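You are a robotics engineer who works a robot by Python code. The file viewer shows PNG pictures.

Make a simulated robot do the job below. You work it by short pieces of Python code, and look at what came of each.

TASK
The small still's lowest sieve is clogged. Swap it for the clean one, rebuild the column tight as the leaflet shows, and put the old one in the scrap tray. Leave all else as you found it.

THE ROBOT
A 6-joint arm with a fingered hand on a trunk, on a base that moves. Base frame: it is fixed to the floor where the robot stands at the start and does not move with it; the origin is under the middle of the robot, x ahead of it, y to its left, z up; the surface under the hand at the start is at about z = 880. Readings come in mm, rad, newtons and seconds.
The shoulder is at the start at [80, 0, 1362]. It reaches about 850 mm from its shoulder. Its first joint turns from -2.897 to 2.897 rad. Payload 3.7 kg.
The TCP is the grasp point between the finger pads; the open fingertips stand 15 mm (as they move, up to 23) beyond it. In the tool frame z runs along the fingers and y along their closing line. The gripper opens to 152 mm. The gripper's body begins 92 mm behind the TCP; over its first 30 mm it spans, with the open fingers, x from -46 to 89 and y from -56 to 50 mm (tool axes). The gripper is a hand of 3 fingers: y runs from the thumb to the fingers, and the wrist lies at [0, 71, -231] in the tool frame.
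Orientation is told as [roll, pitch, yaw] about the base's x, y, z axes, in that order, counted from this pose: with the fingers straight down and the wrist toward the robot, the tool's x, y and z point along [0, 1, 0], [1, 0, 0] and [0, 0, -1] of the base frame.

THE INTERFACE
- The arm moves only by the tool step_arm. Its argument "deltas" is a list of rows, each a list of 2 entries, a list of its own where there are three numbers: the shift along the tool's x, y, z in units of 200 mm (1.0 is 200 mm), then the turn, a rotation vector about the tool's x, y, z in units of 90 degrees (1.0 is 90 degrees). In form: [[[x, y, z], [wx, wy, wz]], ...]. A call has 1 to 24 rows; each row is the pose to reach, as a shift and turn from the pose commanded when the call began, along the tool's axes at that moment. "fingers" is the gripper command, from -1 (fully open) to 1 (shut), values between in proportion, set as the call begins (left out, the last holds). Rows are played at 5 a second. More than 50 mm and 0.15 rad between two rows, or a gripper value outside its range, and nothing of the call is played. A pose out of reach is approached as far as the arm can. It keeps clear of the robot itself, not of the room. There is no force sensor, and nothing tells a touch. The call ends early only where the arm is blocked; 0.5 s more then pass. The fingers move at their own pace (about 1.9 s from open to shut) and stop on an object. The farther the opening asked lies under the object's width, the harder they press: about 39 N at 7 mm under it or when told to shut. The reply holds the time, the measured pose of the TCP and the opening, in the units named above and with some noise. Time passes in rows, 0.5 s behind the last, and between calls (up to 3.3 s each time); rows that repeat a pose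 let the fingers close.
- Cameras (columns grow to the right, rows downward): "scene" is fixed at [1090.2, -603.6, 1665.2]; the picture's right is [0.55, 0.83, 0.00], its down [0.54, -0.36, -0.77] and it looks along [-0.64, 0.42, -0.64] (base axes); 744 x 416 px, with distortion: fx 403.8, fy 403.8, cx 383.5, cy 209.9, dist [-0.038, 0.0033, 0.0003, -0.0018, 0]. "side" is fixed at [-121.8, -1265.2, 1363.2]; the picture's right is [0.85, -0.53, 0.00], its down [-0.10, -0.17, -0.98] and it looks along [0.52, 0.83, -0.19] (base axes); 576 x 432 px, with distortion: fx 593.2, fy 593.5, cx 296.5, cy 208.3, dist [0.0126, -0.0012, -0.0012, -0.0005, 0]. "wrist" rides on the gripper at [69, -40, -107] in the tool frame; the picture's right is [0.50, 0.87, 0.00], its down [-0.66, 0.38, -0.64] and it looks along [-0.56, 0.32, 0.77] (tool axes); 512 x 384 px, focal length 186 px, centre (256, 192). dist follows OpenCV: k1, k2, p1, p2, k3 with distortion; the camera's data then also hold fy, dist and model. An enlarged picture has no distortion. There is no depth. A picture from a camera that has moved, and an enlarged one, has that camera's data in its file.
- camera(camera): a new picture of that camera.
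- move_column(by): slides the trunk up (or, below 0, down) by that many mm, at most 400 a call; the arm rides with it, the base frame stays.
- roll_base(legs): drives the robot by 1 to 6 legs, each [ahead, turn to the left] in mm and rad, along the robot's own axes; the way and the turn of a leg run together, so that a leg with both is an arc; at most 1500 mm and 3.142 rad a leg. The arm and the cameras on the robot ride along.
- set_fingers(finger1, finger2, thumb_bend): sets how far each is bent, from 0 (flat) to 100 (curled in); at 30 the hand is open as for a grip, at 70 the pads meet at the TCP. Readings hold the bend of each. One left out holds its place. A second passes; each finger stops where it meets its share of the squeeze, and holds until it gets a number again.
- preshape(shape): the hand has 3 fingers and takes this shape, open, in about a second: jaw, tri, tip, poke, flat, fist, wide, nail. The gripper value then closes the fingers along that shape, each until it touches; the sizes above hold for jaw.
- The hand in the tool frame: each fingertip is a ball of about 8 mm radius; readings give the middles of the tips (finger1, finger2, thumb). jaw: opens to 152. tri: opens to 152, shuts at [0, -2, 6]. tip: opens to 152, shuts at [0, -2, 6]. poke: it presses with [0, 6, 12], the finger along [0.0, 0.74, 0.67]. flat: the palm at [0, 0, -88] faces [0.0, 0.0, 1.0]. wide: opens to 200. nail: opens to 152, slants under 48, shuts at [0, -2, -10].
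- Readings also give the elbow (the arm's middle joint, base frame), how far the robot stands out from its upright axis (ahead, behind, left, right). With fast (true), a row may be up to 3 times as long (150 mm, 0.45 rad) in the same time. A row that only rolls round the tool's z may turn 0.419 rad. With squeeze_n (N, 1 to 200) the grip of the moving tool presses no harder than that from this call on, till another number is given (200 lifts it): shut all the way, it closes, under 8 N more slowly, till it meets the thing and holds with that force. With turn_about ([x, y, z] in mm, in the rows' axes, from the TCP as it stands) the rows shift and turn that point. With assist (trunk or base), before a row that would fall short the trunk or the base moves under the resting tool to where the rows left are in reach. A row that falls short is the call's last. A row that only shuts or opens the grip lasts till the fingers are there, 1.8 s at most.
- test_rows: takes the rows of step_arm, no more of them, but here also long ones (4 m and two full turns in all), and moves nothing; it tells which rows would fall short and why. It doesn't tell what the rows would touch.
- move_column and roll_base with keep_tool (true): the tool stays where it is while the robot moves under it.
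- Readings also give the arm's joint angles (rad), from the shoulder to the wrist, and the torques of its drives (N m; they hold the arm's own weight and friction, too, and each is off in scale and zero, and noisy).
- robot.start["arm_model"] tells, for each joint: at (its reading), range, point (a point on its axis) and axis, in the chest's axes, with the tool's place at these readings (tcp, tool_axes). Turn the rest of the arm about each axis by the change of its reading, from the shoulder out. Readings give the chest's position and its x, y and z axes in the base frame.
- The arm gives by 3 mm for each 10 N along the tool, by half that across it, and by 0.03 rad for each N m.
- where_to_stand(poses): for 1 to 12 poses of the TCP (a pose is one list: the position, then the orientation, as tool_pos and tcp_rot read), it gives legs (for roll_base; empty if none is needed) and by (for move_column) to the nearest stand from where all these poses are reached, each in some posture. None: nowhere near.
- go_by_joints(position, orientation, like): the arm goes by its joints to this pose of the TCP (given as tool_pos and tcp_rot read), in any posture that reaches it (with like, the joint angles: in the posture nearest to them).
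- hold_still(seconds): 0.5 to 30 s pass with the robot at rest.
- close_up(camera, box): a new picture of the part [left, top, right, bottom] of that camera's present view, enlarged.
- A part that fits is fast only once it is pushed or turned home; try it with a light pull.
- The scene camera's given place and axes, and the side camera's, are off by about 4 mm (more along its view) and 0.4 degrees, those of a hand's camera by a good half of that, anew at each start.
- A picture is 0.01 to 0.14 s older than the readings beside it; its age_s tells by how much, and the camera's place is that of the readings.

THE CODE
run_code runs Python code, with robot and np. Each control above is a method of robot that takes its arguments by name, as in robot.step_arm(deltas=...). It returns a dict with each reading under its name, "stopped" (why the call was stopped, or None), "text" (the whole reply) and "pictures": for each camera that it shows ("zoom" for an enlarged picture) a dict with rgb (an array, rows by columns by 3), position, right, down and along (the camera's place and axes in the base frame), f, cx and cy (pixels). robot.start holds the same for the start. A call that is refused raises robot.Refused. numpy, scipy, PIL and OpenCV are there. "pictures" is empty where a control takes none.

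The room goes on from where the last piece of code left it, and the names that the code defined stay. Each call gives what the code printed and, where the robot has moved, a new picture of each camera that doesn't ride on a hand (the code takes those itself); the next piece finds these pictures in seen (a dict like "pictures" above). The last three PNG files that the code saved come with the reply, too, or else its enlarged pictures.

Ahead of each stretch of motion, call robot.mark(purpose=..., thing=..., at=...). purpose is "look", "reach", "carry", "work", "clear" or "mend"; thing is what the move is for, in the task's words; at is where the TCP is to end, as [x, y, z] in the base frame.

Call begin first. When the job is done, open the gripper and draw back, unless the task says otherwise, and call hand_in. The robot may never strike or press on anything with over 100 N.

Request:
begin()

```text
The code runs in /workdir/runs/start0.
t: 0.0
tool_pos: [525.5, 286.3, 987.4]
tcp_rot: [0.002, -0.004, 0.0]
finger_gap: 151.8
shape: jaw
bend: [30.0, 30.0, 30.0]
fingertips: [[72.8, 41.9, 5.7], [-73.6, 42.0, 6.2], [0.3, -84.1, 6.5]]
joint angles: [-0.508, 1.274, 0.0, 0.131, 0.353, -2.011, 0.559]
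joint torques: [0.24, 18.29, -0.26, 4.38, 0.12, -0.5, 0.03]
elbow: [373.5, 163.2, 1297.2]
trunk travel left (down, up): [-722.0, 118.0]
robot x, y, heading: [-5.1, 1.1, 0.001]
stands out: [656.0, 268.0, 382.0, 304.0]
chest position: [-0.7, -0.4, 1362.3]
chest axes: [[1.0, 0.0, 0.0], [0.0, 1.0, -0.0001], [0.0, 0.0001, 1.0]]
at 0 s; pictures: scene, side
```

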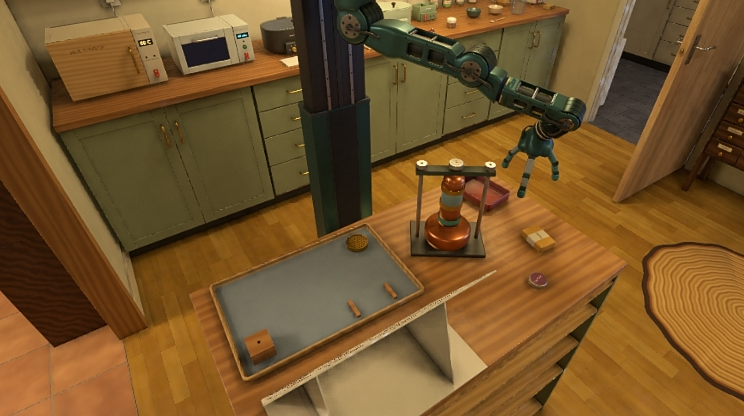

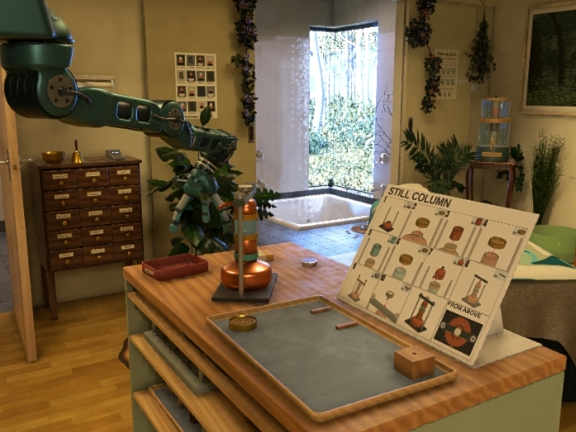

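```python
import numpy as np
from PIL import Image
print(robot.start.keys())
print(robot.start["arm_model"])
def save(p,name,scale=1):
    im=Image.fromarray(np.asarray(p['rgb']).astype(np.uint8))
    if scale!=1: im=im.resize((int(im.width*scale),int(im.height*scale)),Image.LANCZOS)
    im.save(name)
r=robot.close_up(camera="side",box=[330,175,545,370]); print(r['text']); save(r['pictures']['zoom'],'a.png')
print({k:v for k,v in r['pictures']['zoom'].items() if k!='rgb'}, r['pictures']['zoom']['rgb'].shape)
r=robot.close_up(camera="side",box=[180,170,320,315]); save(r['pictures']['zoom'],'b.png')
r=robot.close_up(camera="scene",box=[390,145,530,270]); save(r['pictures']['zoom'],'c.png')
```

```text
dict_keys(['stopped', 'text', 't', 'tool_pos', 'tcp_rot', 'finger_gap', 'shape', 'bend', 'fingertips', 'joint angles', 'joint torques', 'elbow', 'trunk travel left (down, up)', 'robot x, y, heading', 'stands out', 'chest position', 'chest axes', 'pictures', 'arm_model'])
{'at': [-0.50719, 1.27479, 0.0, 0.13125, 0.35238, -2.0101, 0.55816], 'range': [[-2.86234, 2.86234], [-1.15192, 2.16421], [0.0, 0.0], [0.03491, 2.56563], [-2.86234, 2.86234], [-2.00713, 0.95993], [-3.00197, 3.00197]], 'point': [[79.9, -0.2, 98.3], [79.9, -0.1, 0.1], [165.5, 47.4, -29.8], [374.2, 163.4, -66.0], [441.4, 200.7, -114.3], [594.9, 286.0, -143.4], [550.1, 286.1, -197.2]], 'axis': [[0.0, 0.0001, -1.0], [0.4857, -0.8741, -0.0001], [0.0, 0.0, 0.0], [0.4857, -0.8741, -0.0001], [0.8623, 0.4792, -0.1639], [0.4064, -0.8478, -0.3406], [-0.6402, 0.0017, -0.7682]], 'slides': [False, False, False, False, False, False, False], 'tcp': [524.9, 286.5, -374.2], 'tool_axes': [[0.0006, 1.0, 0.0018], [1.0, -0.0006, 0.0034], [0.0034, 0.0018, -1.0]]}
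2.23 times; it has an f, cx and cy of its own
{'position': array([ -121.8, -1265.2,  1363.2]), 'right': array([ 0.851 , -0.5252,  0.    ]), 'down': array([-0.1024, -0.1659, -0.9808]), 'along': array([ 0.5151,  0.8347, -0.1949]), 'f': 1324.6, 'cx': -26.6, 'cy': 74.2, 'age_s': 0.117} (435, 576, 3)
at 0 s; pictures: a.png, b.png, c.png
```

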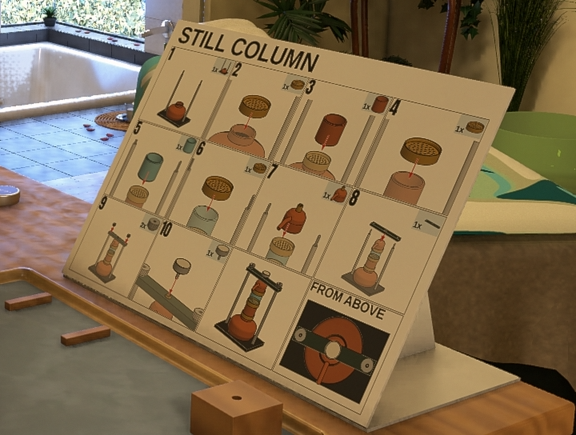

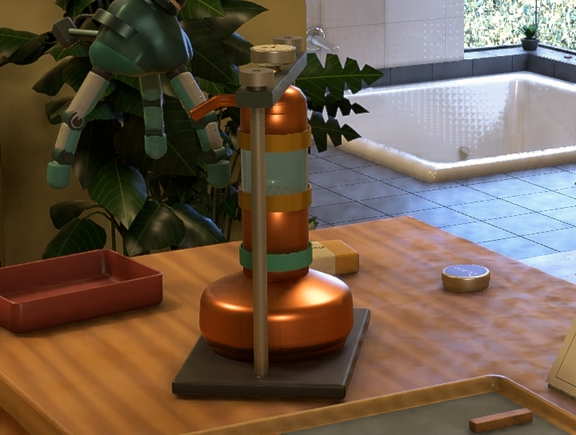

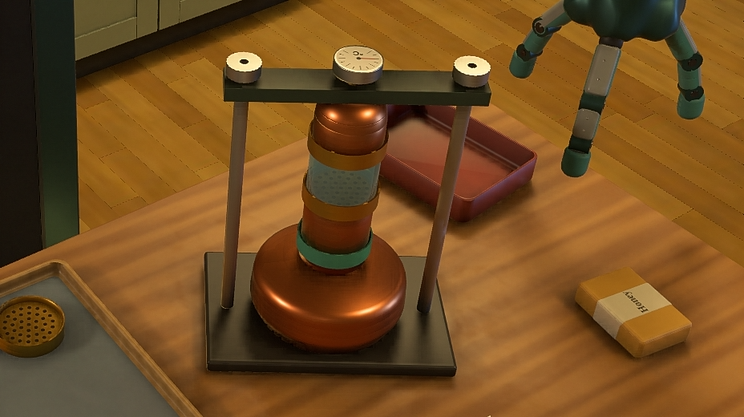

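```python
def zoom(cam,box,name,scale=1):
    r=robot.close_up(camera=cam,box=box); p=r['pictures']['zoom']; save(p,name,scale); return p
z1=zoom("side",[365,190,461,262],'a.png',2)
z2=zoom("side",[430,205,526,277],'b.png',2)
z3=zoom("side",[340,240,436,312],'c.png',2)
```

```text
at 0 s; pictures: a.png, b.png, c.png
```

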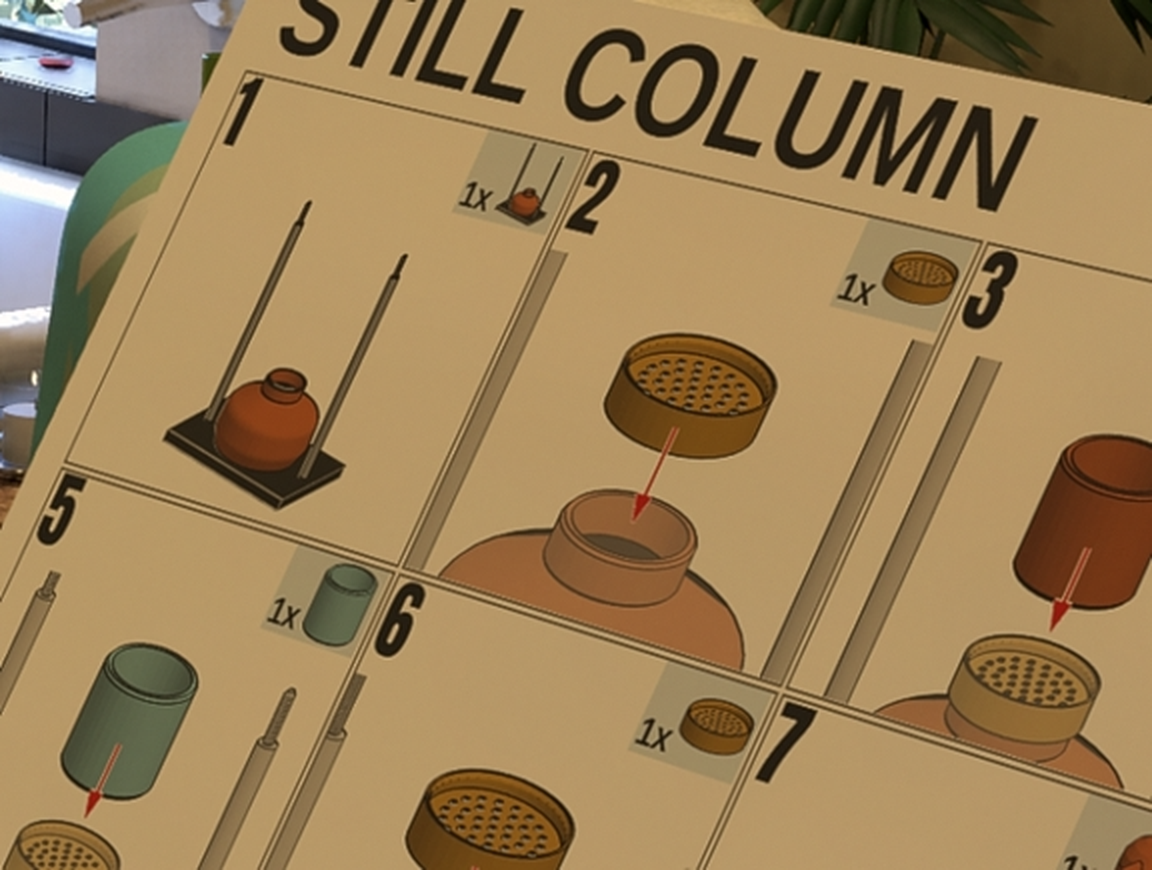

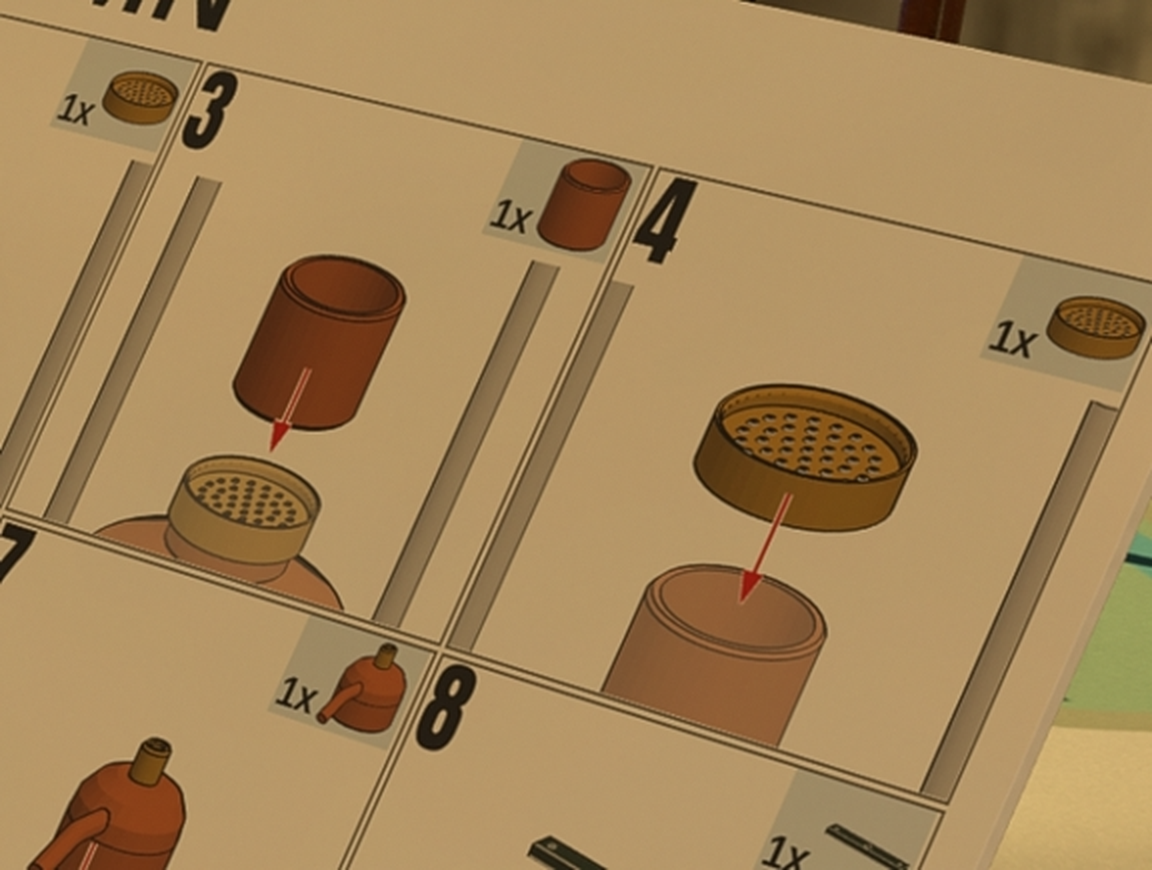

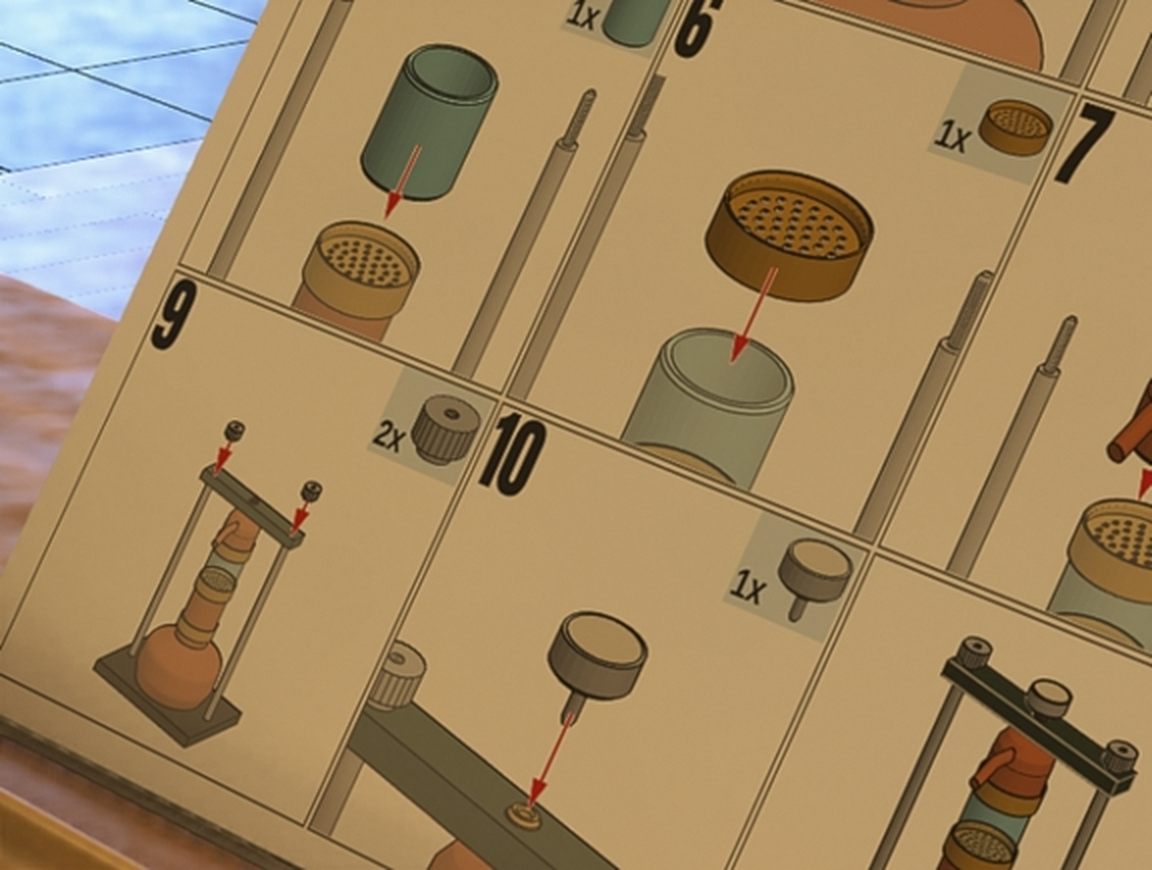

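```python
z1=zoom("side",[340,265,436,337],'a.png',2)
z2=zoom("side",[405,285,501,357],'b.png',2)
z3=zoom("side",[420,250,516,322],'c.png',2)
```

```text
at 0 s; pictures: a.png, b.png, c.png
```

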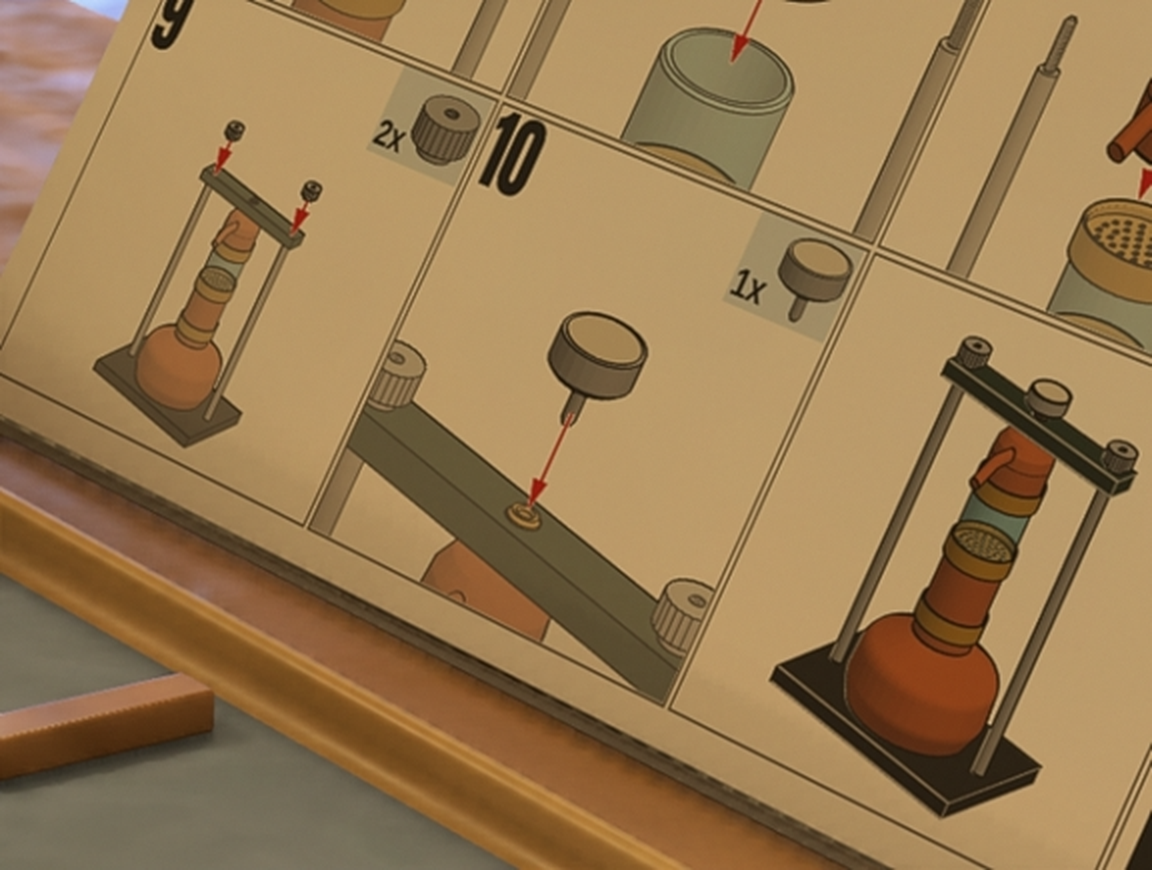

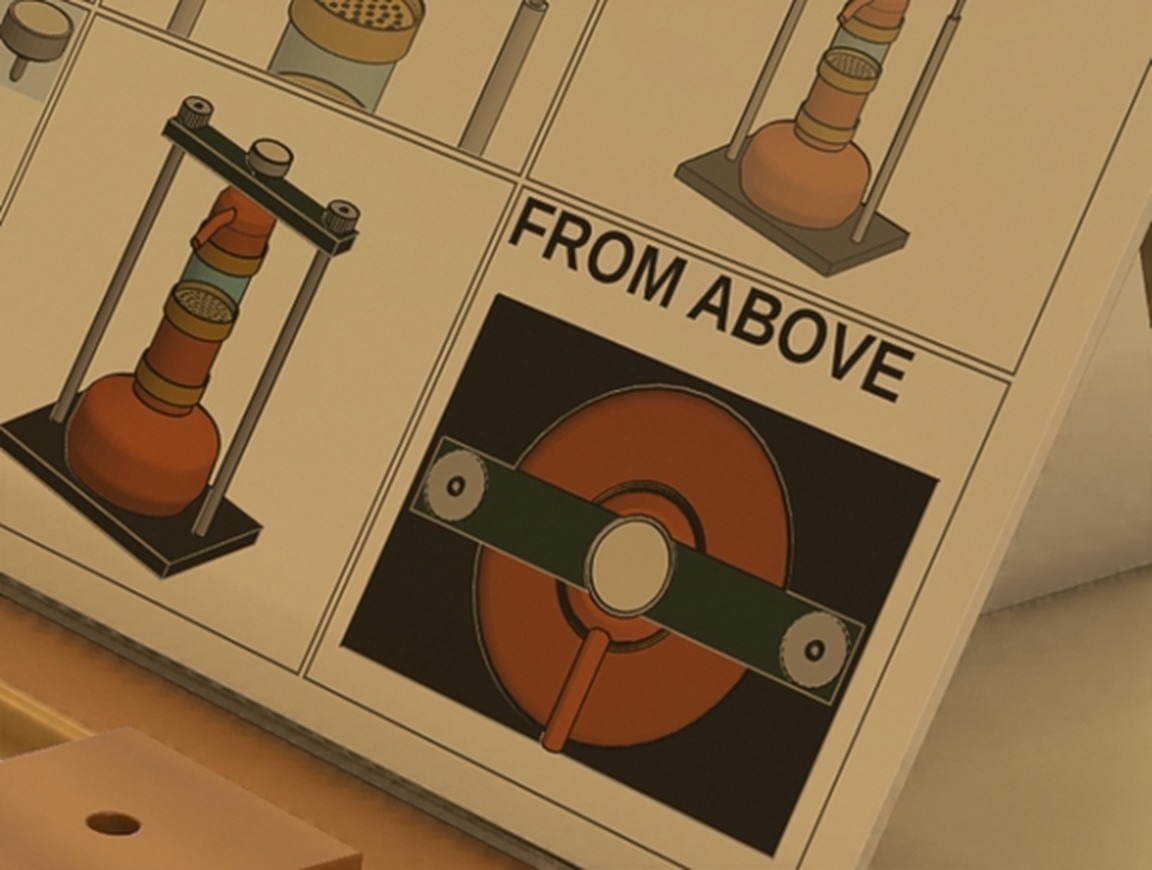

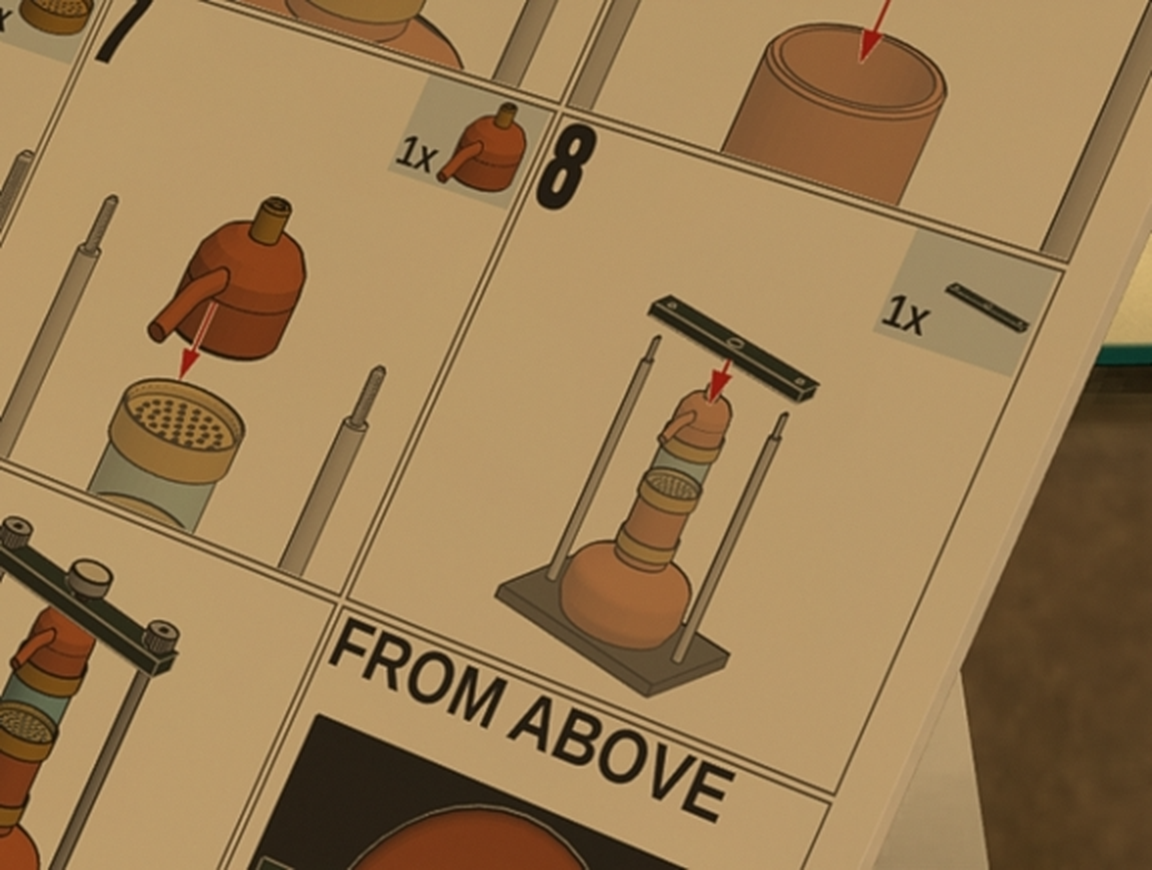

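```python
zS1=zoom("side",[200,175,296,247],'a.png',2)
zS2=zoom("side",[200,238,296,310],'b.png',2)
zC1=zoom("scene",[395,150,519,219.3],'c.png',2)
for z in (zS1,zS2,zC1): print({k:v for k,v in z.items() if k!='rgb'}, z['rgb'].shape)
```

```text
{'position': array([ -121.8, -1265.2,  1363.2]), 'right': array([ 0.851 , -0.5252,  0.    ]), 'down': array([-0.1024, -0.1659, -0.9808]), 'along': array([ 0.5151,  0.8347, -0.1949]), 'f': 3561.9, 'cx': 578.9, 'cy': 201.2, 'age_s': 0.117} (435, 576, 3)
{'position': array([ -121.8, -1265.2,  1363.2]), 'right': array([ 0.851 , -0.5252,  0.    ]), 'down': array([-0.1024, -0.1659, -0.9808]), 'along': array([ 0.5151,  0.8347, -0.1949]), 'f': 3561.9, 'cx': 578.9, 'cy': -177.1, 'age_s': 0.117} (435, 576, 3)
{'position': array([1090.2, -603.6, 1665.2]), 'right': array([0.5524, 0.8336, 0.    ]), 'down': array([ 0.536 , -0.3552, -0.7659]), 'along': array([-0.6384,  0.4231, -0.643 ]), 'f': 2405.2, 'cx': -68.8, 'cy': 359.9, 'age_s': 0.087} (417, 744, 3)
at 0 s; pictures: a.png, b.png, c.png
```

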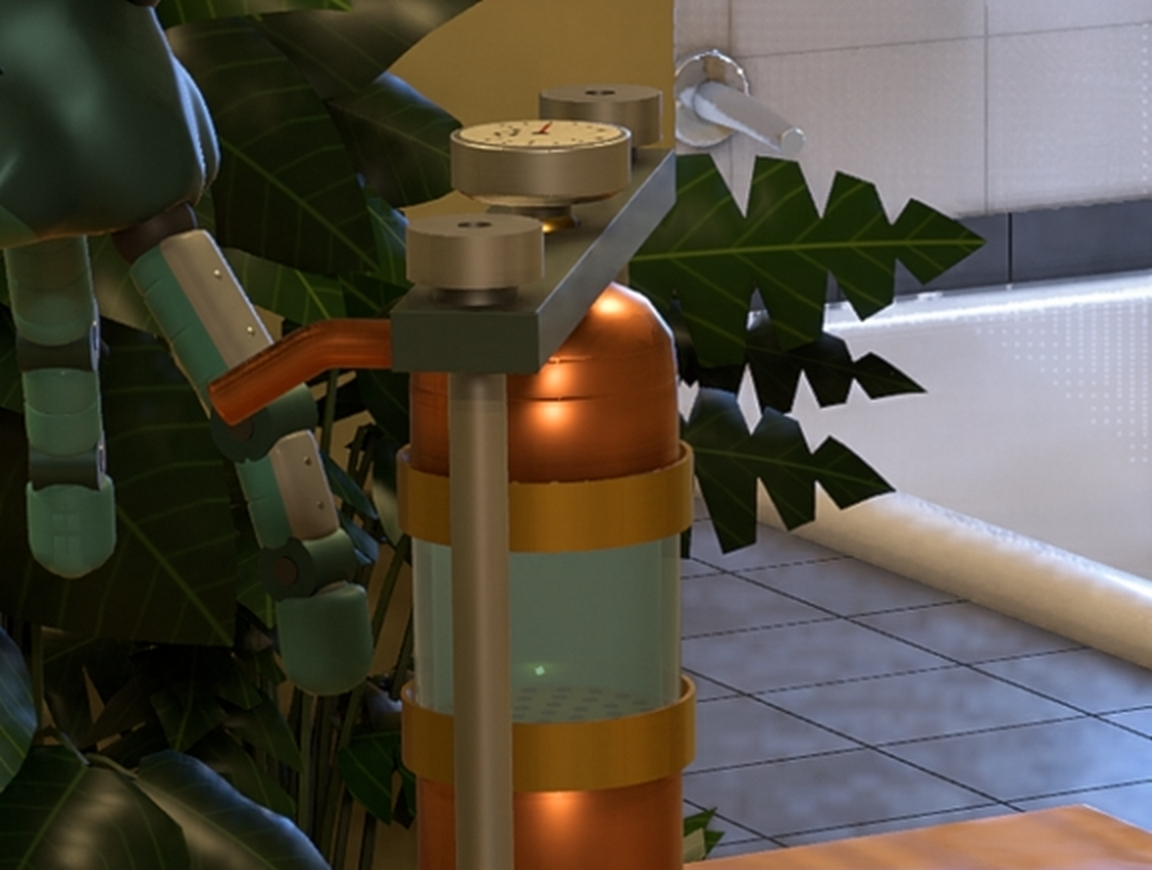

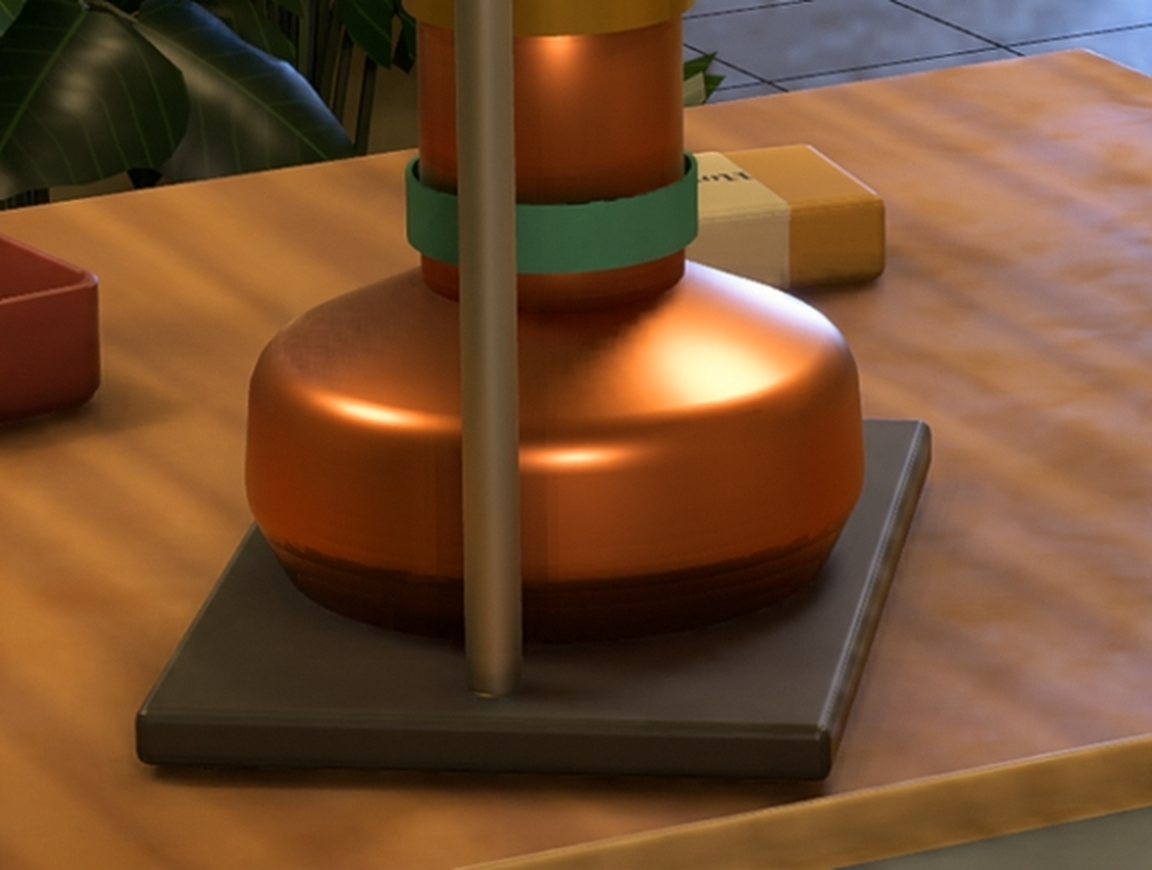

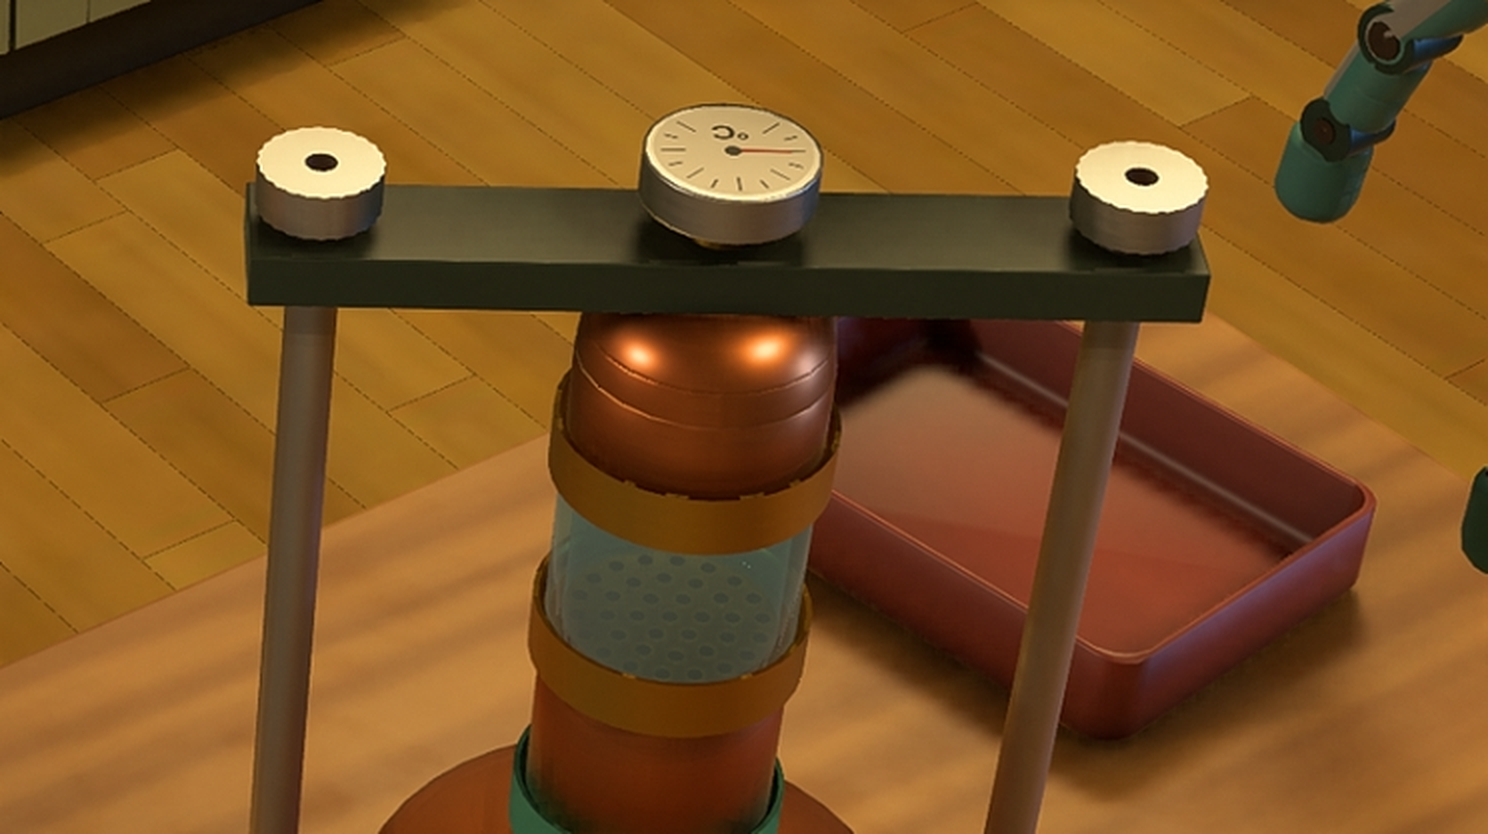

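```python
zC2=zoom("scene",[390,195,514,264.3],'a.png',2)
zC3=zoom("scene",[200,215,440,390],'b.png',2)
r=robot.camera(camera="wrist"); w0=r['pictures']['wrist']; save(w0,'c.png',2)
for z in (zC2,zC3,w0): print({k:v for k,v in z.items() if k!='rgb'}, z['rgb'].shape)
```

```text
{'position': array([1090.2, -603.6, 1665.2]), 'right': array([0.5524, 0.8336, 0.    ]), 'down': array([ 0.536 , -0.3552, -0.7659]), 'along': array([-0.6384,  0.4231, -0.643 ]), 'f': 2406.8, 'cx': -39.1, 'cy': 90.1, 'age_s': 0.087} (417, 744, 3)
{'position': array([1090.2, -603.6, 1665.2]), 'right': array([0.5524, 0.8336, 0.    ]), 'down': array([ 0.536 , -0.3552, -0.7659]), 'along': array([-0.6384,  0.4231, -0.643 ]), 'f': 948.8, 'cx': 522.9, 'cy': -12.0, 'age_s': 0.087} (417, 744, 3)
{'position': array([ 484.6,  355.5, 1094.4]), 'right': array([0.8668, 0.4987, 0.0009]), 'down': array([ 0.3811, -0.6634,  0.6439]), 'along': array([ 0.3217, -0.5578, -0.7651]), 'f': 186.3, 'cx': 256.0, 'cy': 192.0, 'age_s': 0.112} (384, 512, 3)
at 0 s; pictures: a.png, b.png, c.png
```

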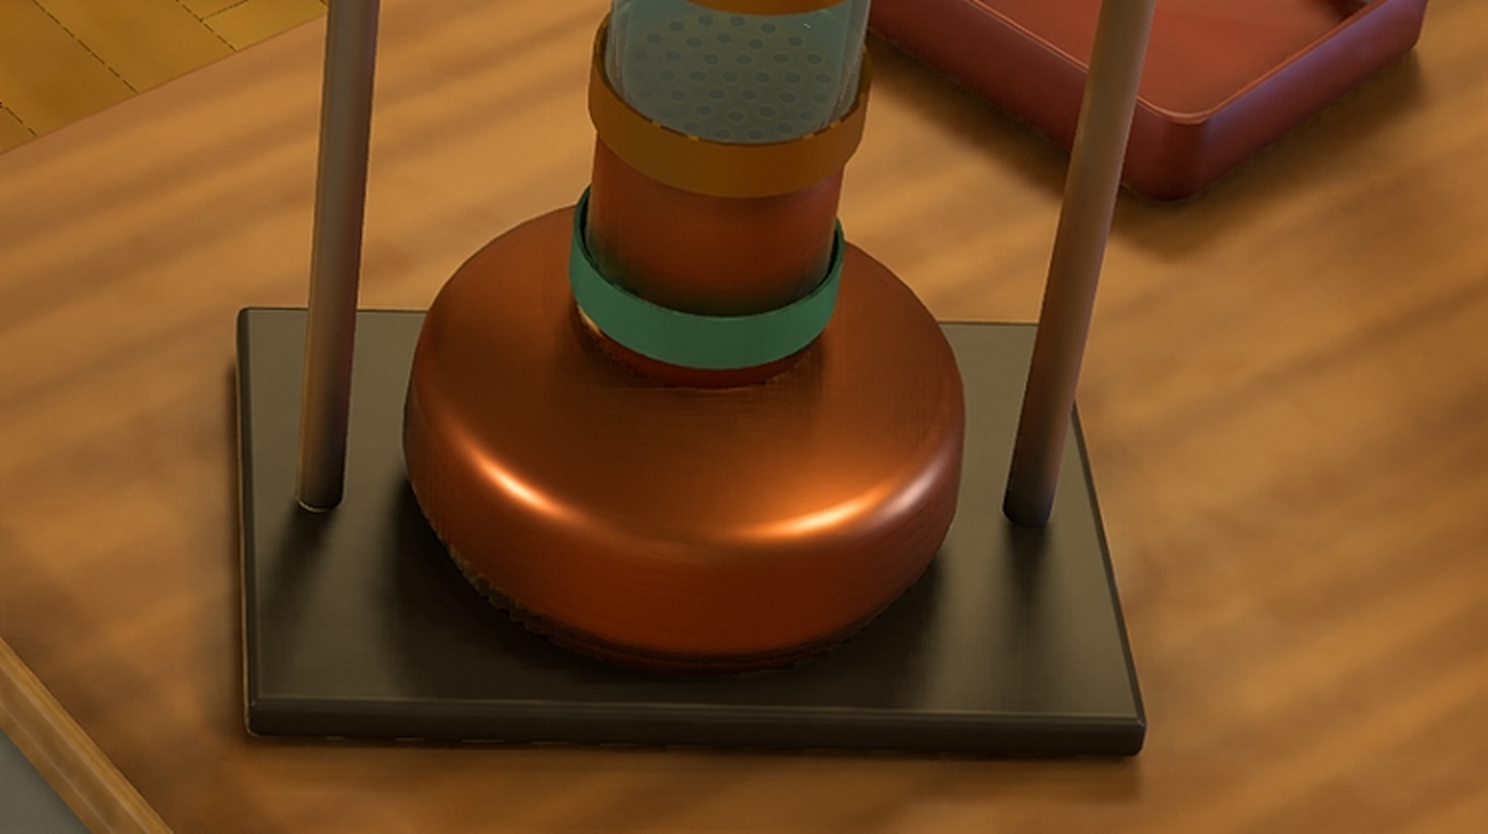

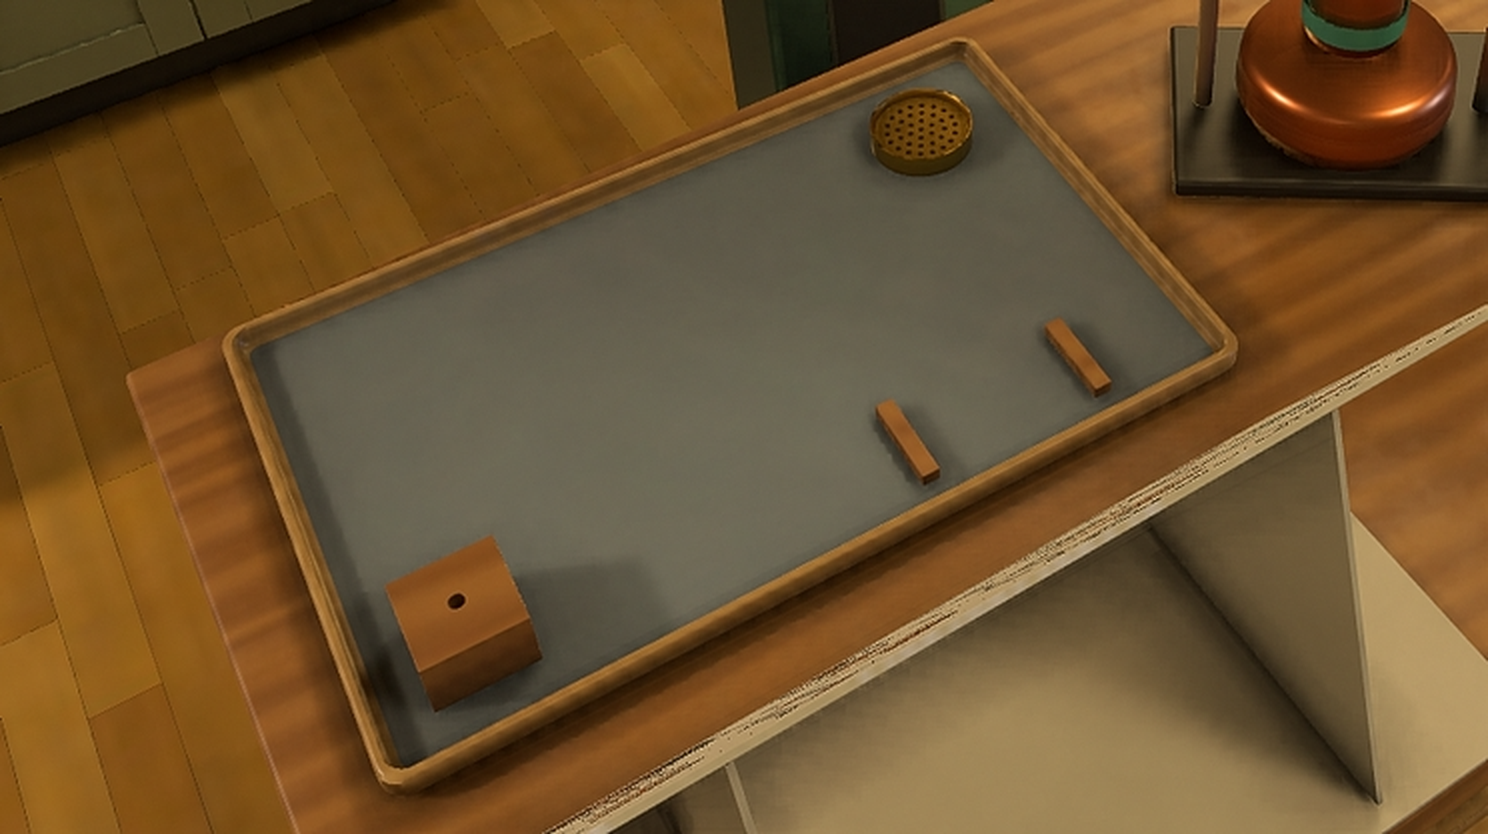

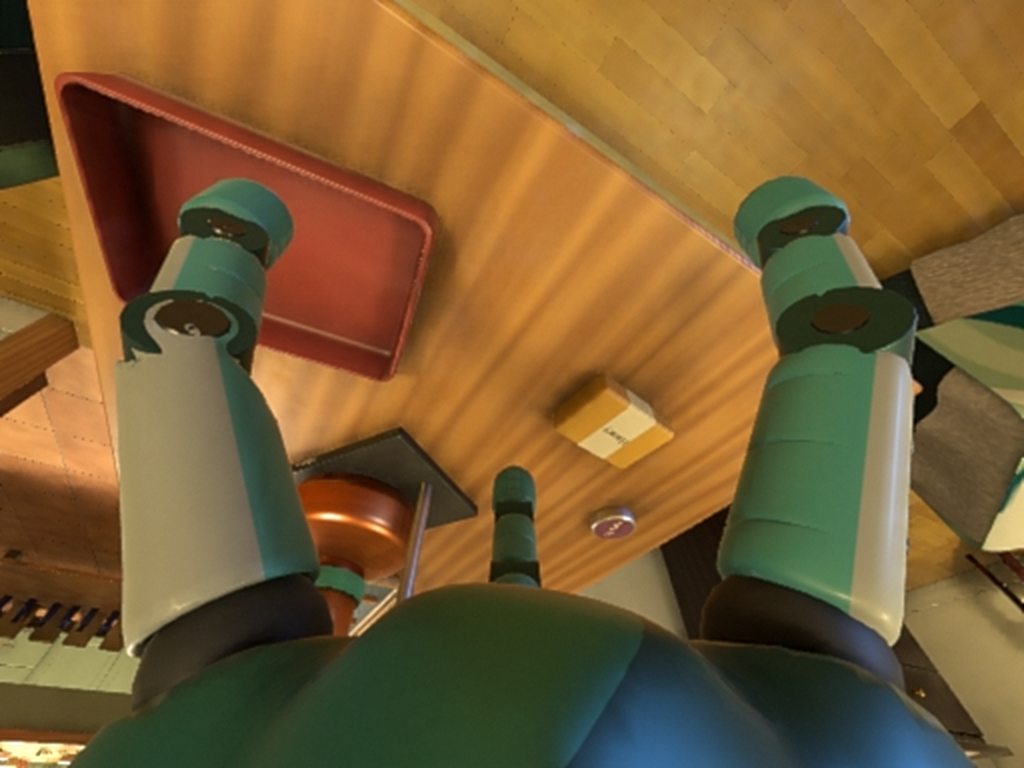

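```python
from scipy.spatial.transform import Rotation as Rot
from scipy.optimize import least_squares
np.set_printoptions(precision=2,suppress=True)
def ray(p,u,v,s=2):
    d=np.array(p['right'])*(u/s-p['cx'])/p['f']+np.array(p['down'])*(v/s-p['cy'])/p['f']+np.array(p['along'])
    return np.array(p['position'],float),d/np.linalg.norm(d)
def tri(*rays):
    A=np.zeros((3,3));b=np.zeros(3)
    for o,d in rays:
        M=np.eye(3)-np.outer(d,d);A+=M;b+=M@o
    x=np.linalg.solve(A,b)
    return x,[round(float(np.linalg.norm(np.cross(x-o,d))),2) for o,d in rays]
def onz(r,z):
    o,d=r;return o+d*(z-o[2])/d[2]
def proj(p,X,s=2):
    X=np.asarray(X,float)-np.array(p['position'])
    z=X@np.array(p['along'])
    return np.stack([(X@np.array(p['right']))/z*p['f']+p['cx'],(X@np.array(p['down']))/z*p['f']+p['cy']],-1)*s
print('nutA',tri(ray(zS1,475,225),ray(zC1,321,162)))
print('nutB',tri(ray(zS1,600,93),ray(zC1,1141,177)))
print('thermo',tri(ray(zS1,541,133),ray(zC1,733,151)))
print('yoke corner A top front',tri(ray(zS1,538,313),ray(zC1,249,259)))
print('yoke corner A bot front',tri(ray(zS1,538,374),ray(zC1,251,304)))
print('yoke corner B top front',tri(ray(zS1,675,151),ray(zC1,1210,274)))
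print('yoke corner A top back',tri(ray(zS1,392,311),ray(zC1,247,184)))
print('base corner',tri(ray(zS2,826,730),ray(zC2,250,703)))
print('base corner',tri(ray(zS2,927,423),ray(zC2,1143,720)))
print('base corner',tri(ray(zS2,138,714),ray(zC2,240,310)))
print('base corner bot',tri(ray(zS2,826,778),ray(zC2,250,735)))
zS3=zoom("side",[200,280,360,400],'a.png',2)
zS4=zoom("side",[350,325,470,415],'b.png',2)
zS5=zoom("side",[130,235,226,307],'c.png',2)
```

```text
nutA (array([ 462.85,  -77.02, 1132.45]), [3.26, 3.26])
nutB (array([ 557.84,   56.24, 1132.43]), [3.16, 3.16])
thermo (array([ 510.42,  -10.38, 1136.9 ]), [3.22, 3.22])
yoke corner A top front (array([ 466.05,  -96.56, 1118.33]), [3.39, 3.39])
yoke corner A bot front (array([ 466.26,  -95.48, 1106.77]), [3.17, 3.17])
yoke corner B top front (array([ 576.98,   59.49, 1118.32]), [2.81, 2.81])
yoke corner A top back (array([ 443.89,  -80.35, 1118.19]), [3.52, 3.52])
base corner (array([ 507.75, -129.13,  890.75]), [3.91, 3.91])
base corner (array([621.79,  31.87, 890.64]), [3.12, 3.12])
base corner (array([399.27, -51.88, 890.23]), [4.44, 4.44])
base corner bot (array([ 508.03, -128.74,  880.76]), [4.1, 4.1])
at 0 s; pictures: a.png, b.png, c.png
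```

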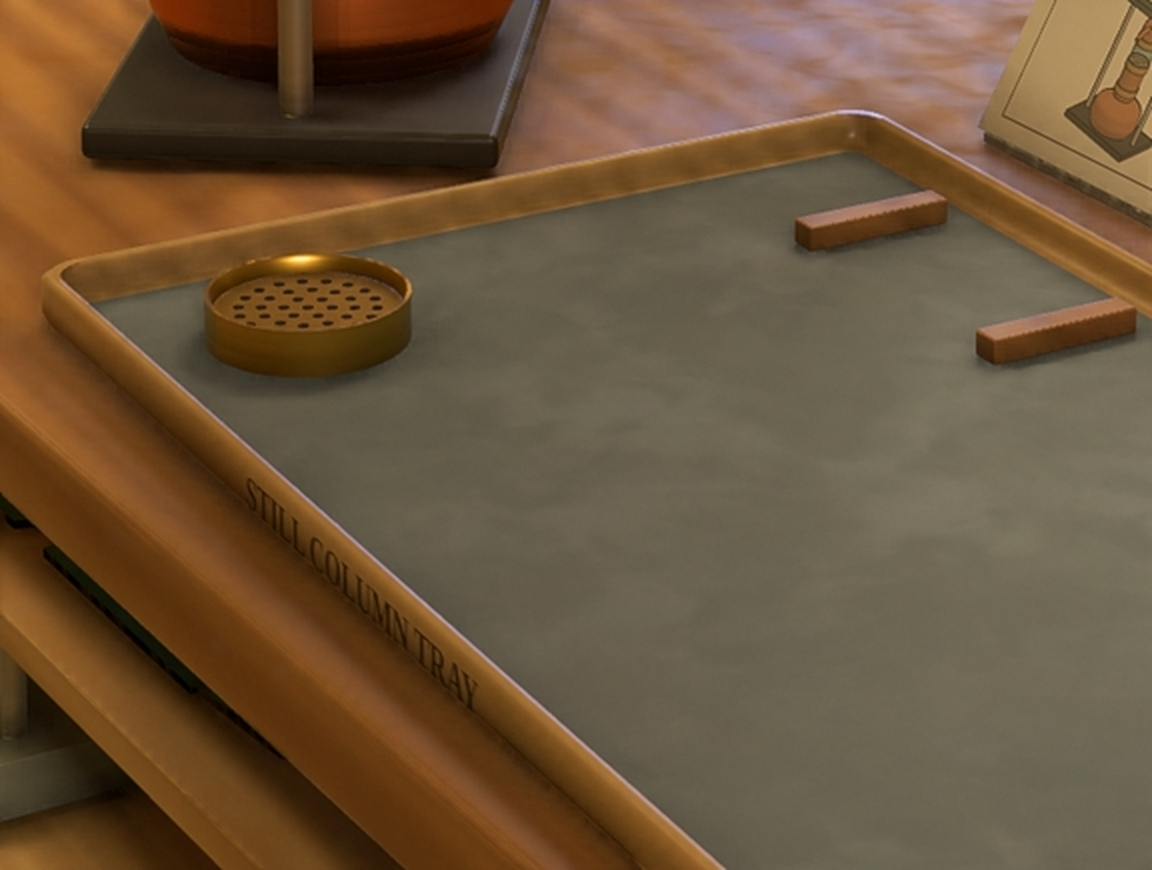

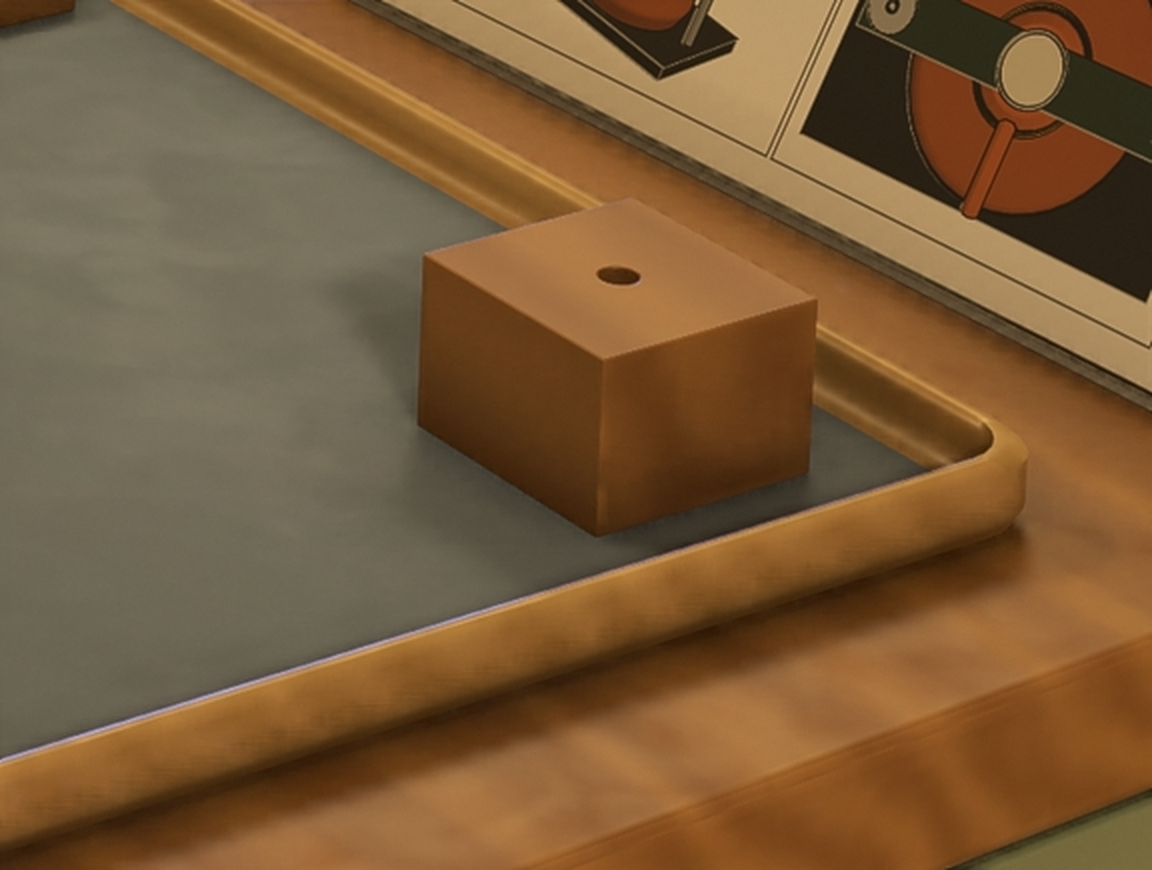

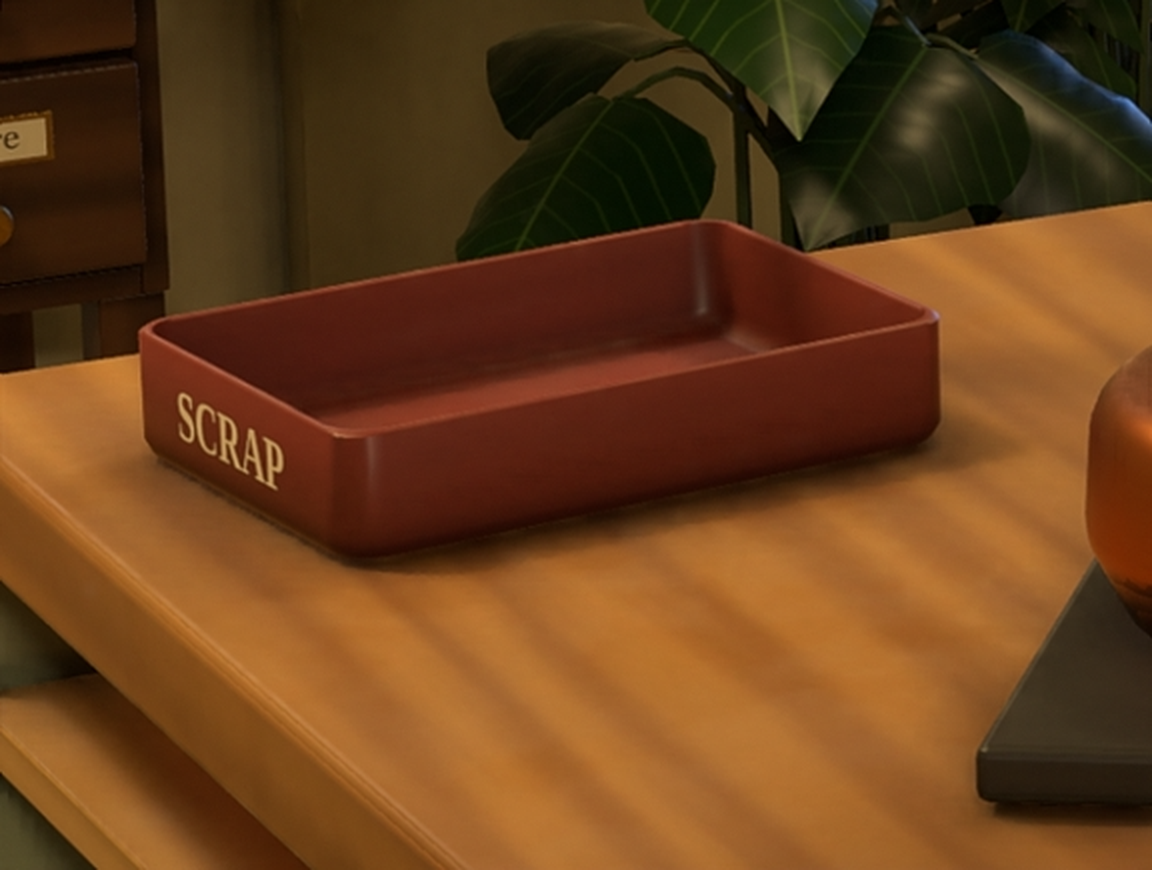

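```python
zF1=zoom("scene",[470,135,594,204.3],'a.png',2)
zF2=zoom("side",[160,170,256,242],'b.png',2)
zB1=zoom("scene",[215,310,339,379.3],'c.png',2)
R0=np.array([[0,1,0],[1,0,0],[0,0,-1]],float).T
def Rof(rpy): return Rot.from_euler('xyz',rpy).as_matrix()@R0
def rpyof(R): return Rot.from_matrix(R@R0.T).as_euler('xyz')
st=robot.start
print(r.keys())
print(r['text'])
for t in st['fingertips']:
    X=np.array(st['tool_pos'])+Rof(st['tcp_rot'])@np.array(t)
    print(X,proj(zF1,X),proj(zF2,X),proj(w0,X))
```

```text
dict_keys(['stopped', 'text', 'taken', 'pictures'])
taken
[567.42 359.11 982.01] [1043.22  498.38] [573.85 597.16] [759.54 238.49]
[567.53 212.71 981.22] [640.24 699.46] [825.54 714.37] [513.1  487.24]
[441.43 286.61 980.56] [458.15 358.27] [196.93 720.41] [272.09 236.96]
at 0 s; pictures: a.png, b.png, c.png
```

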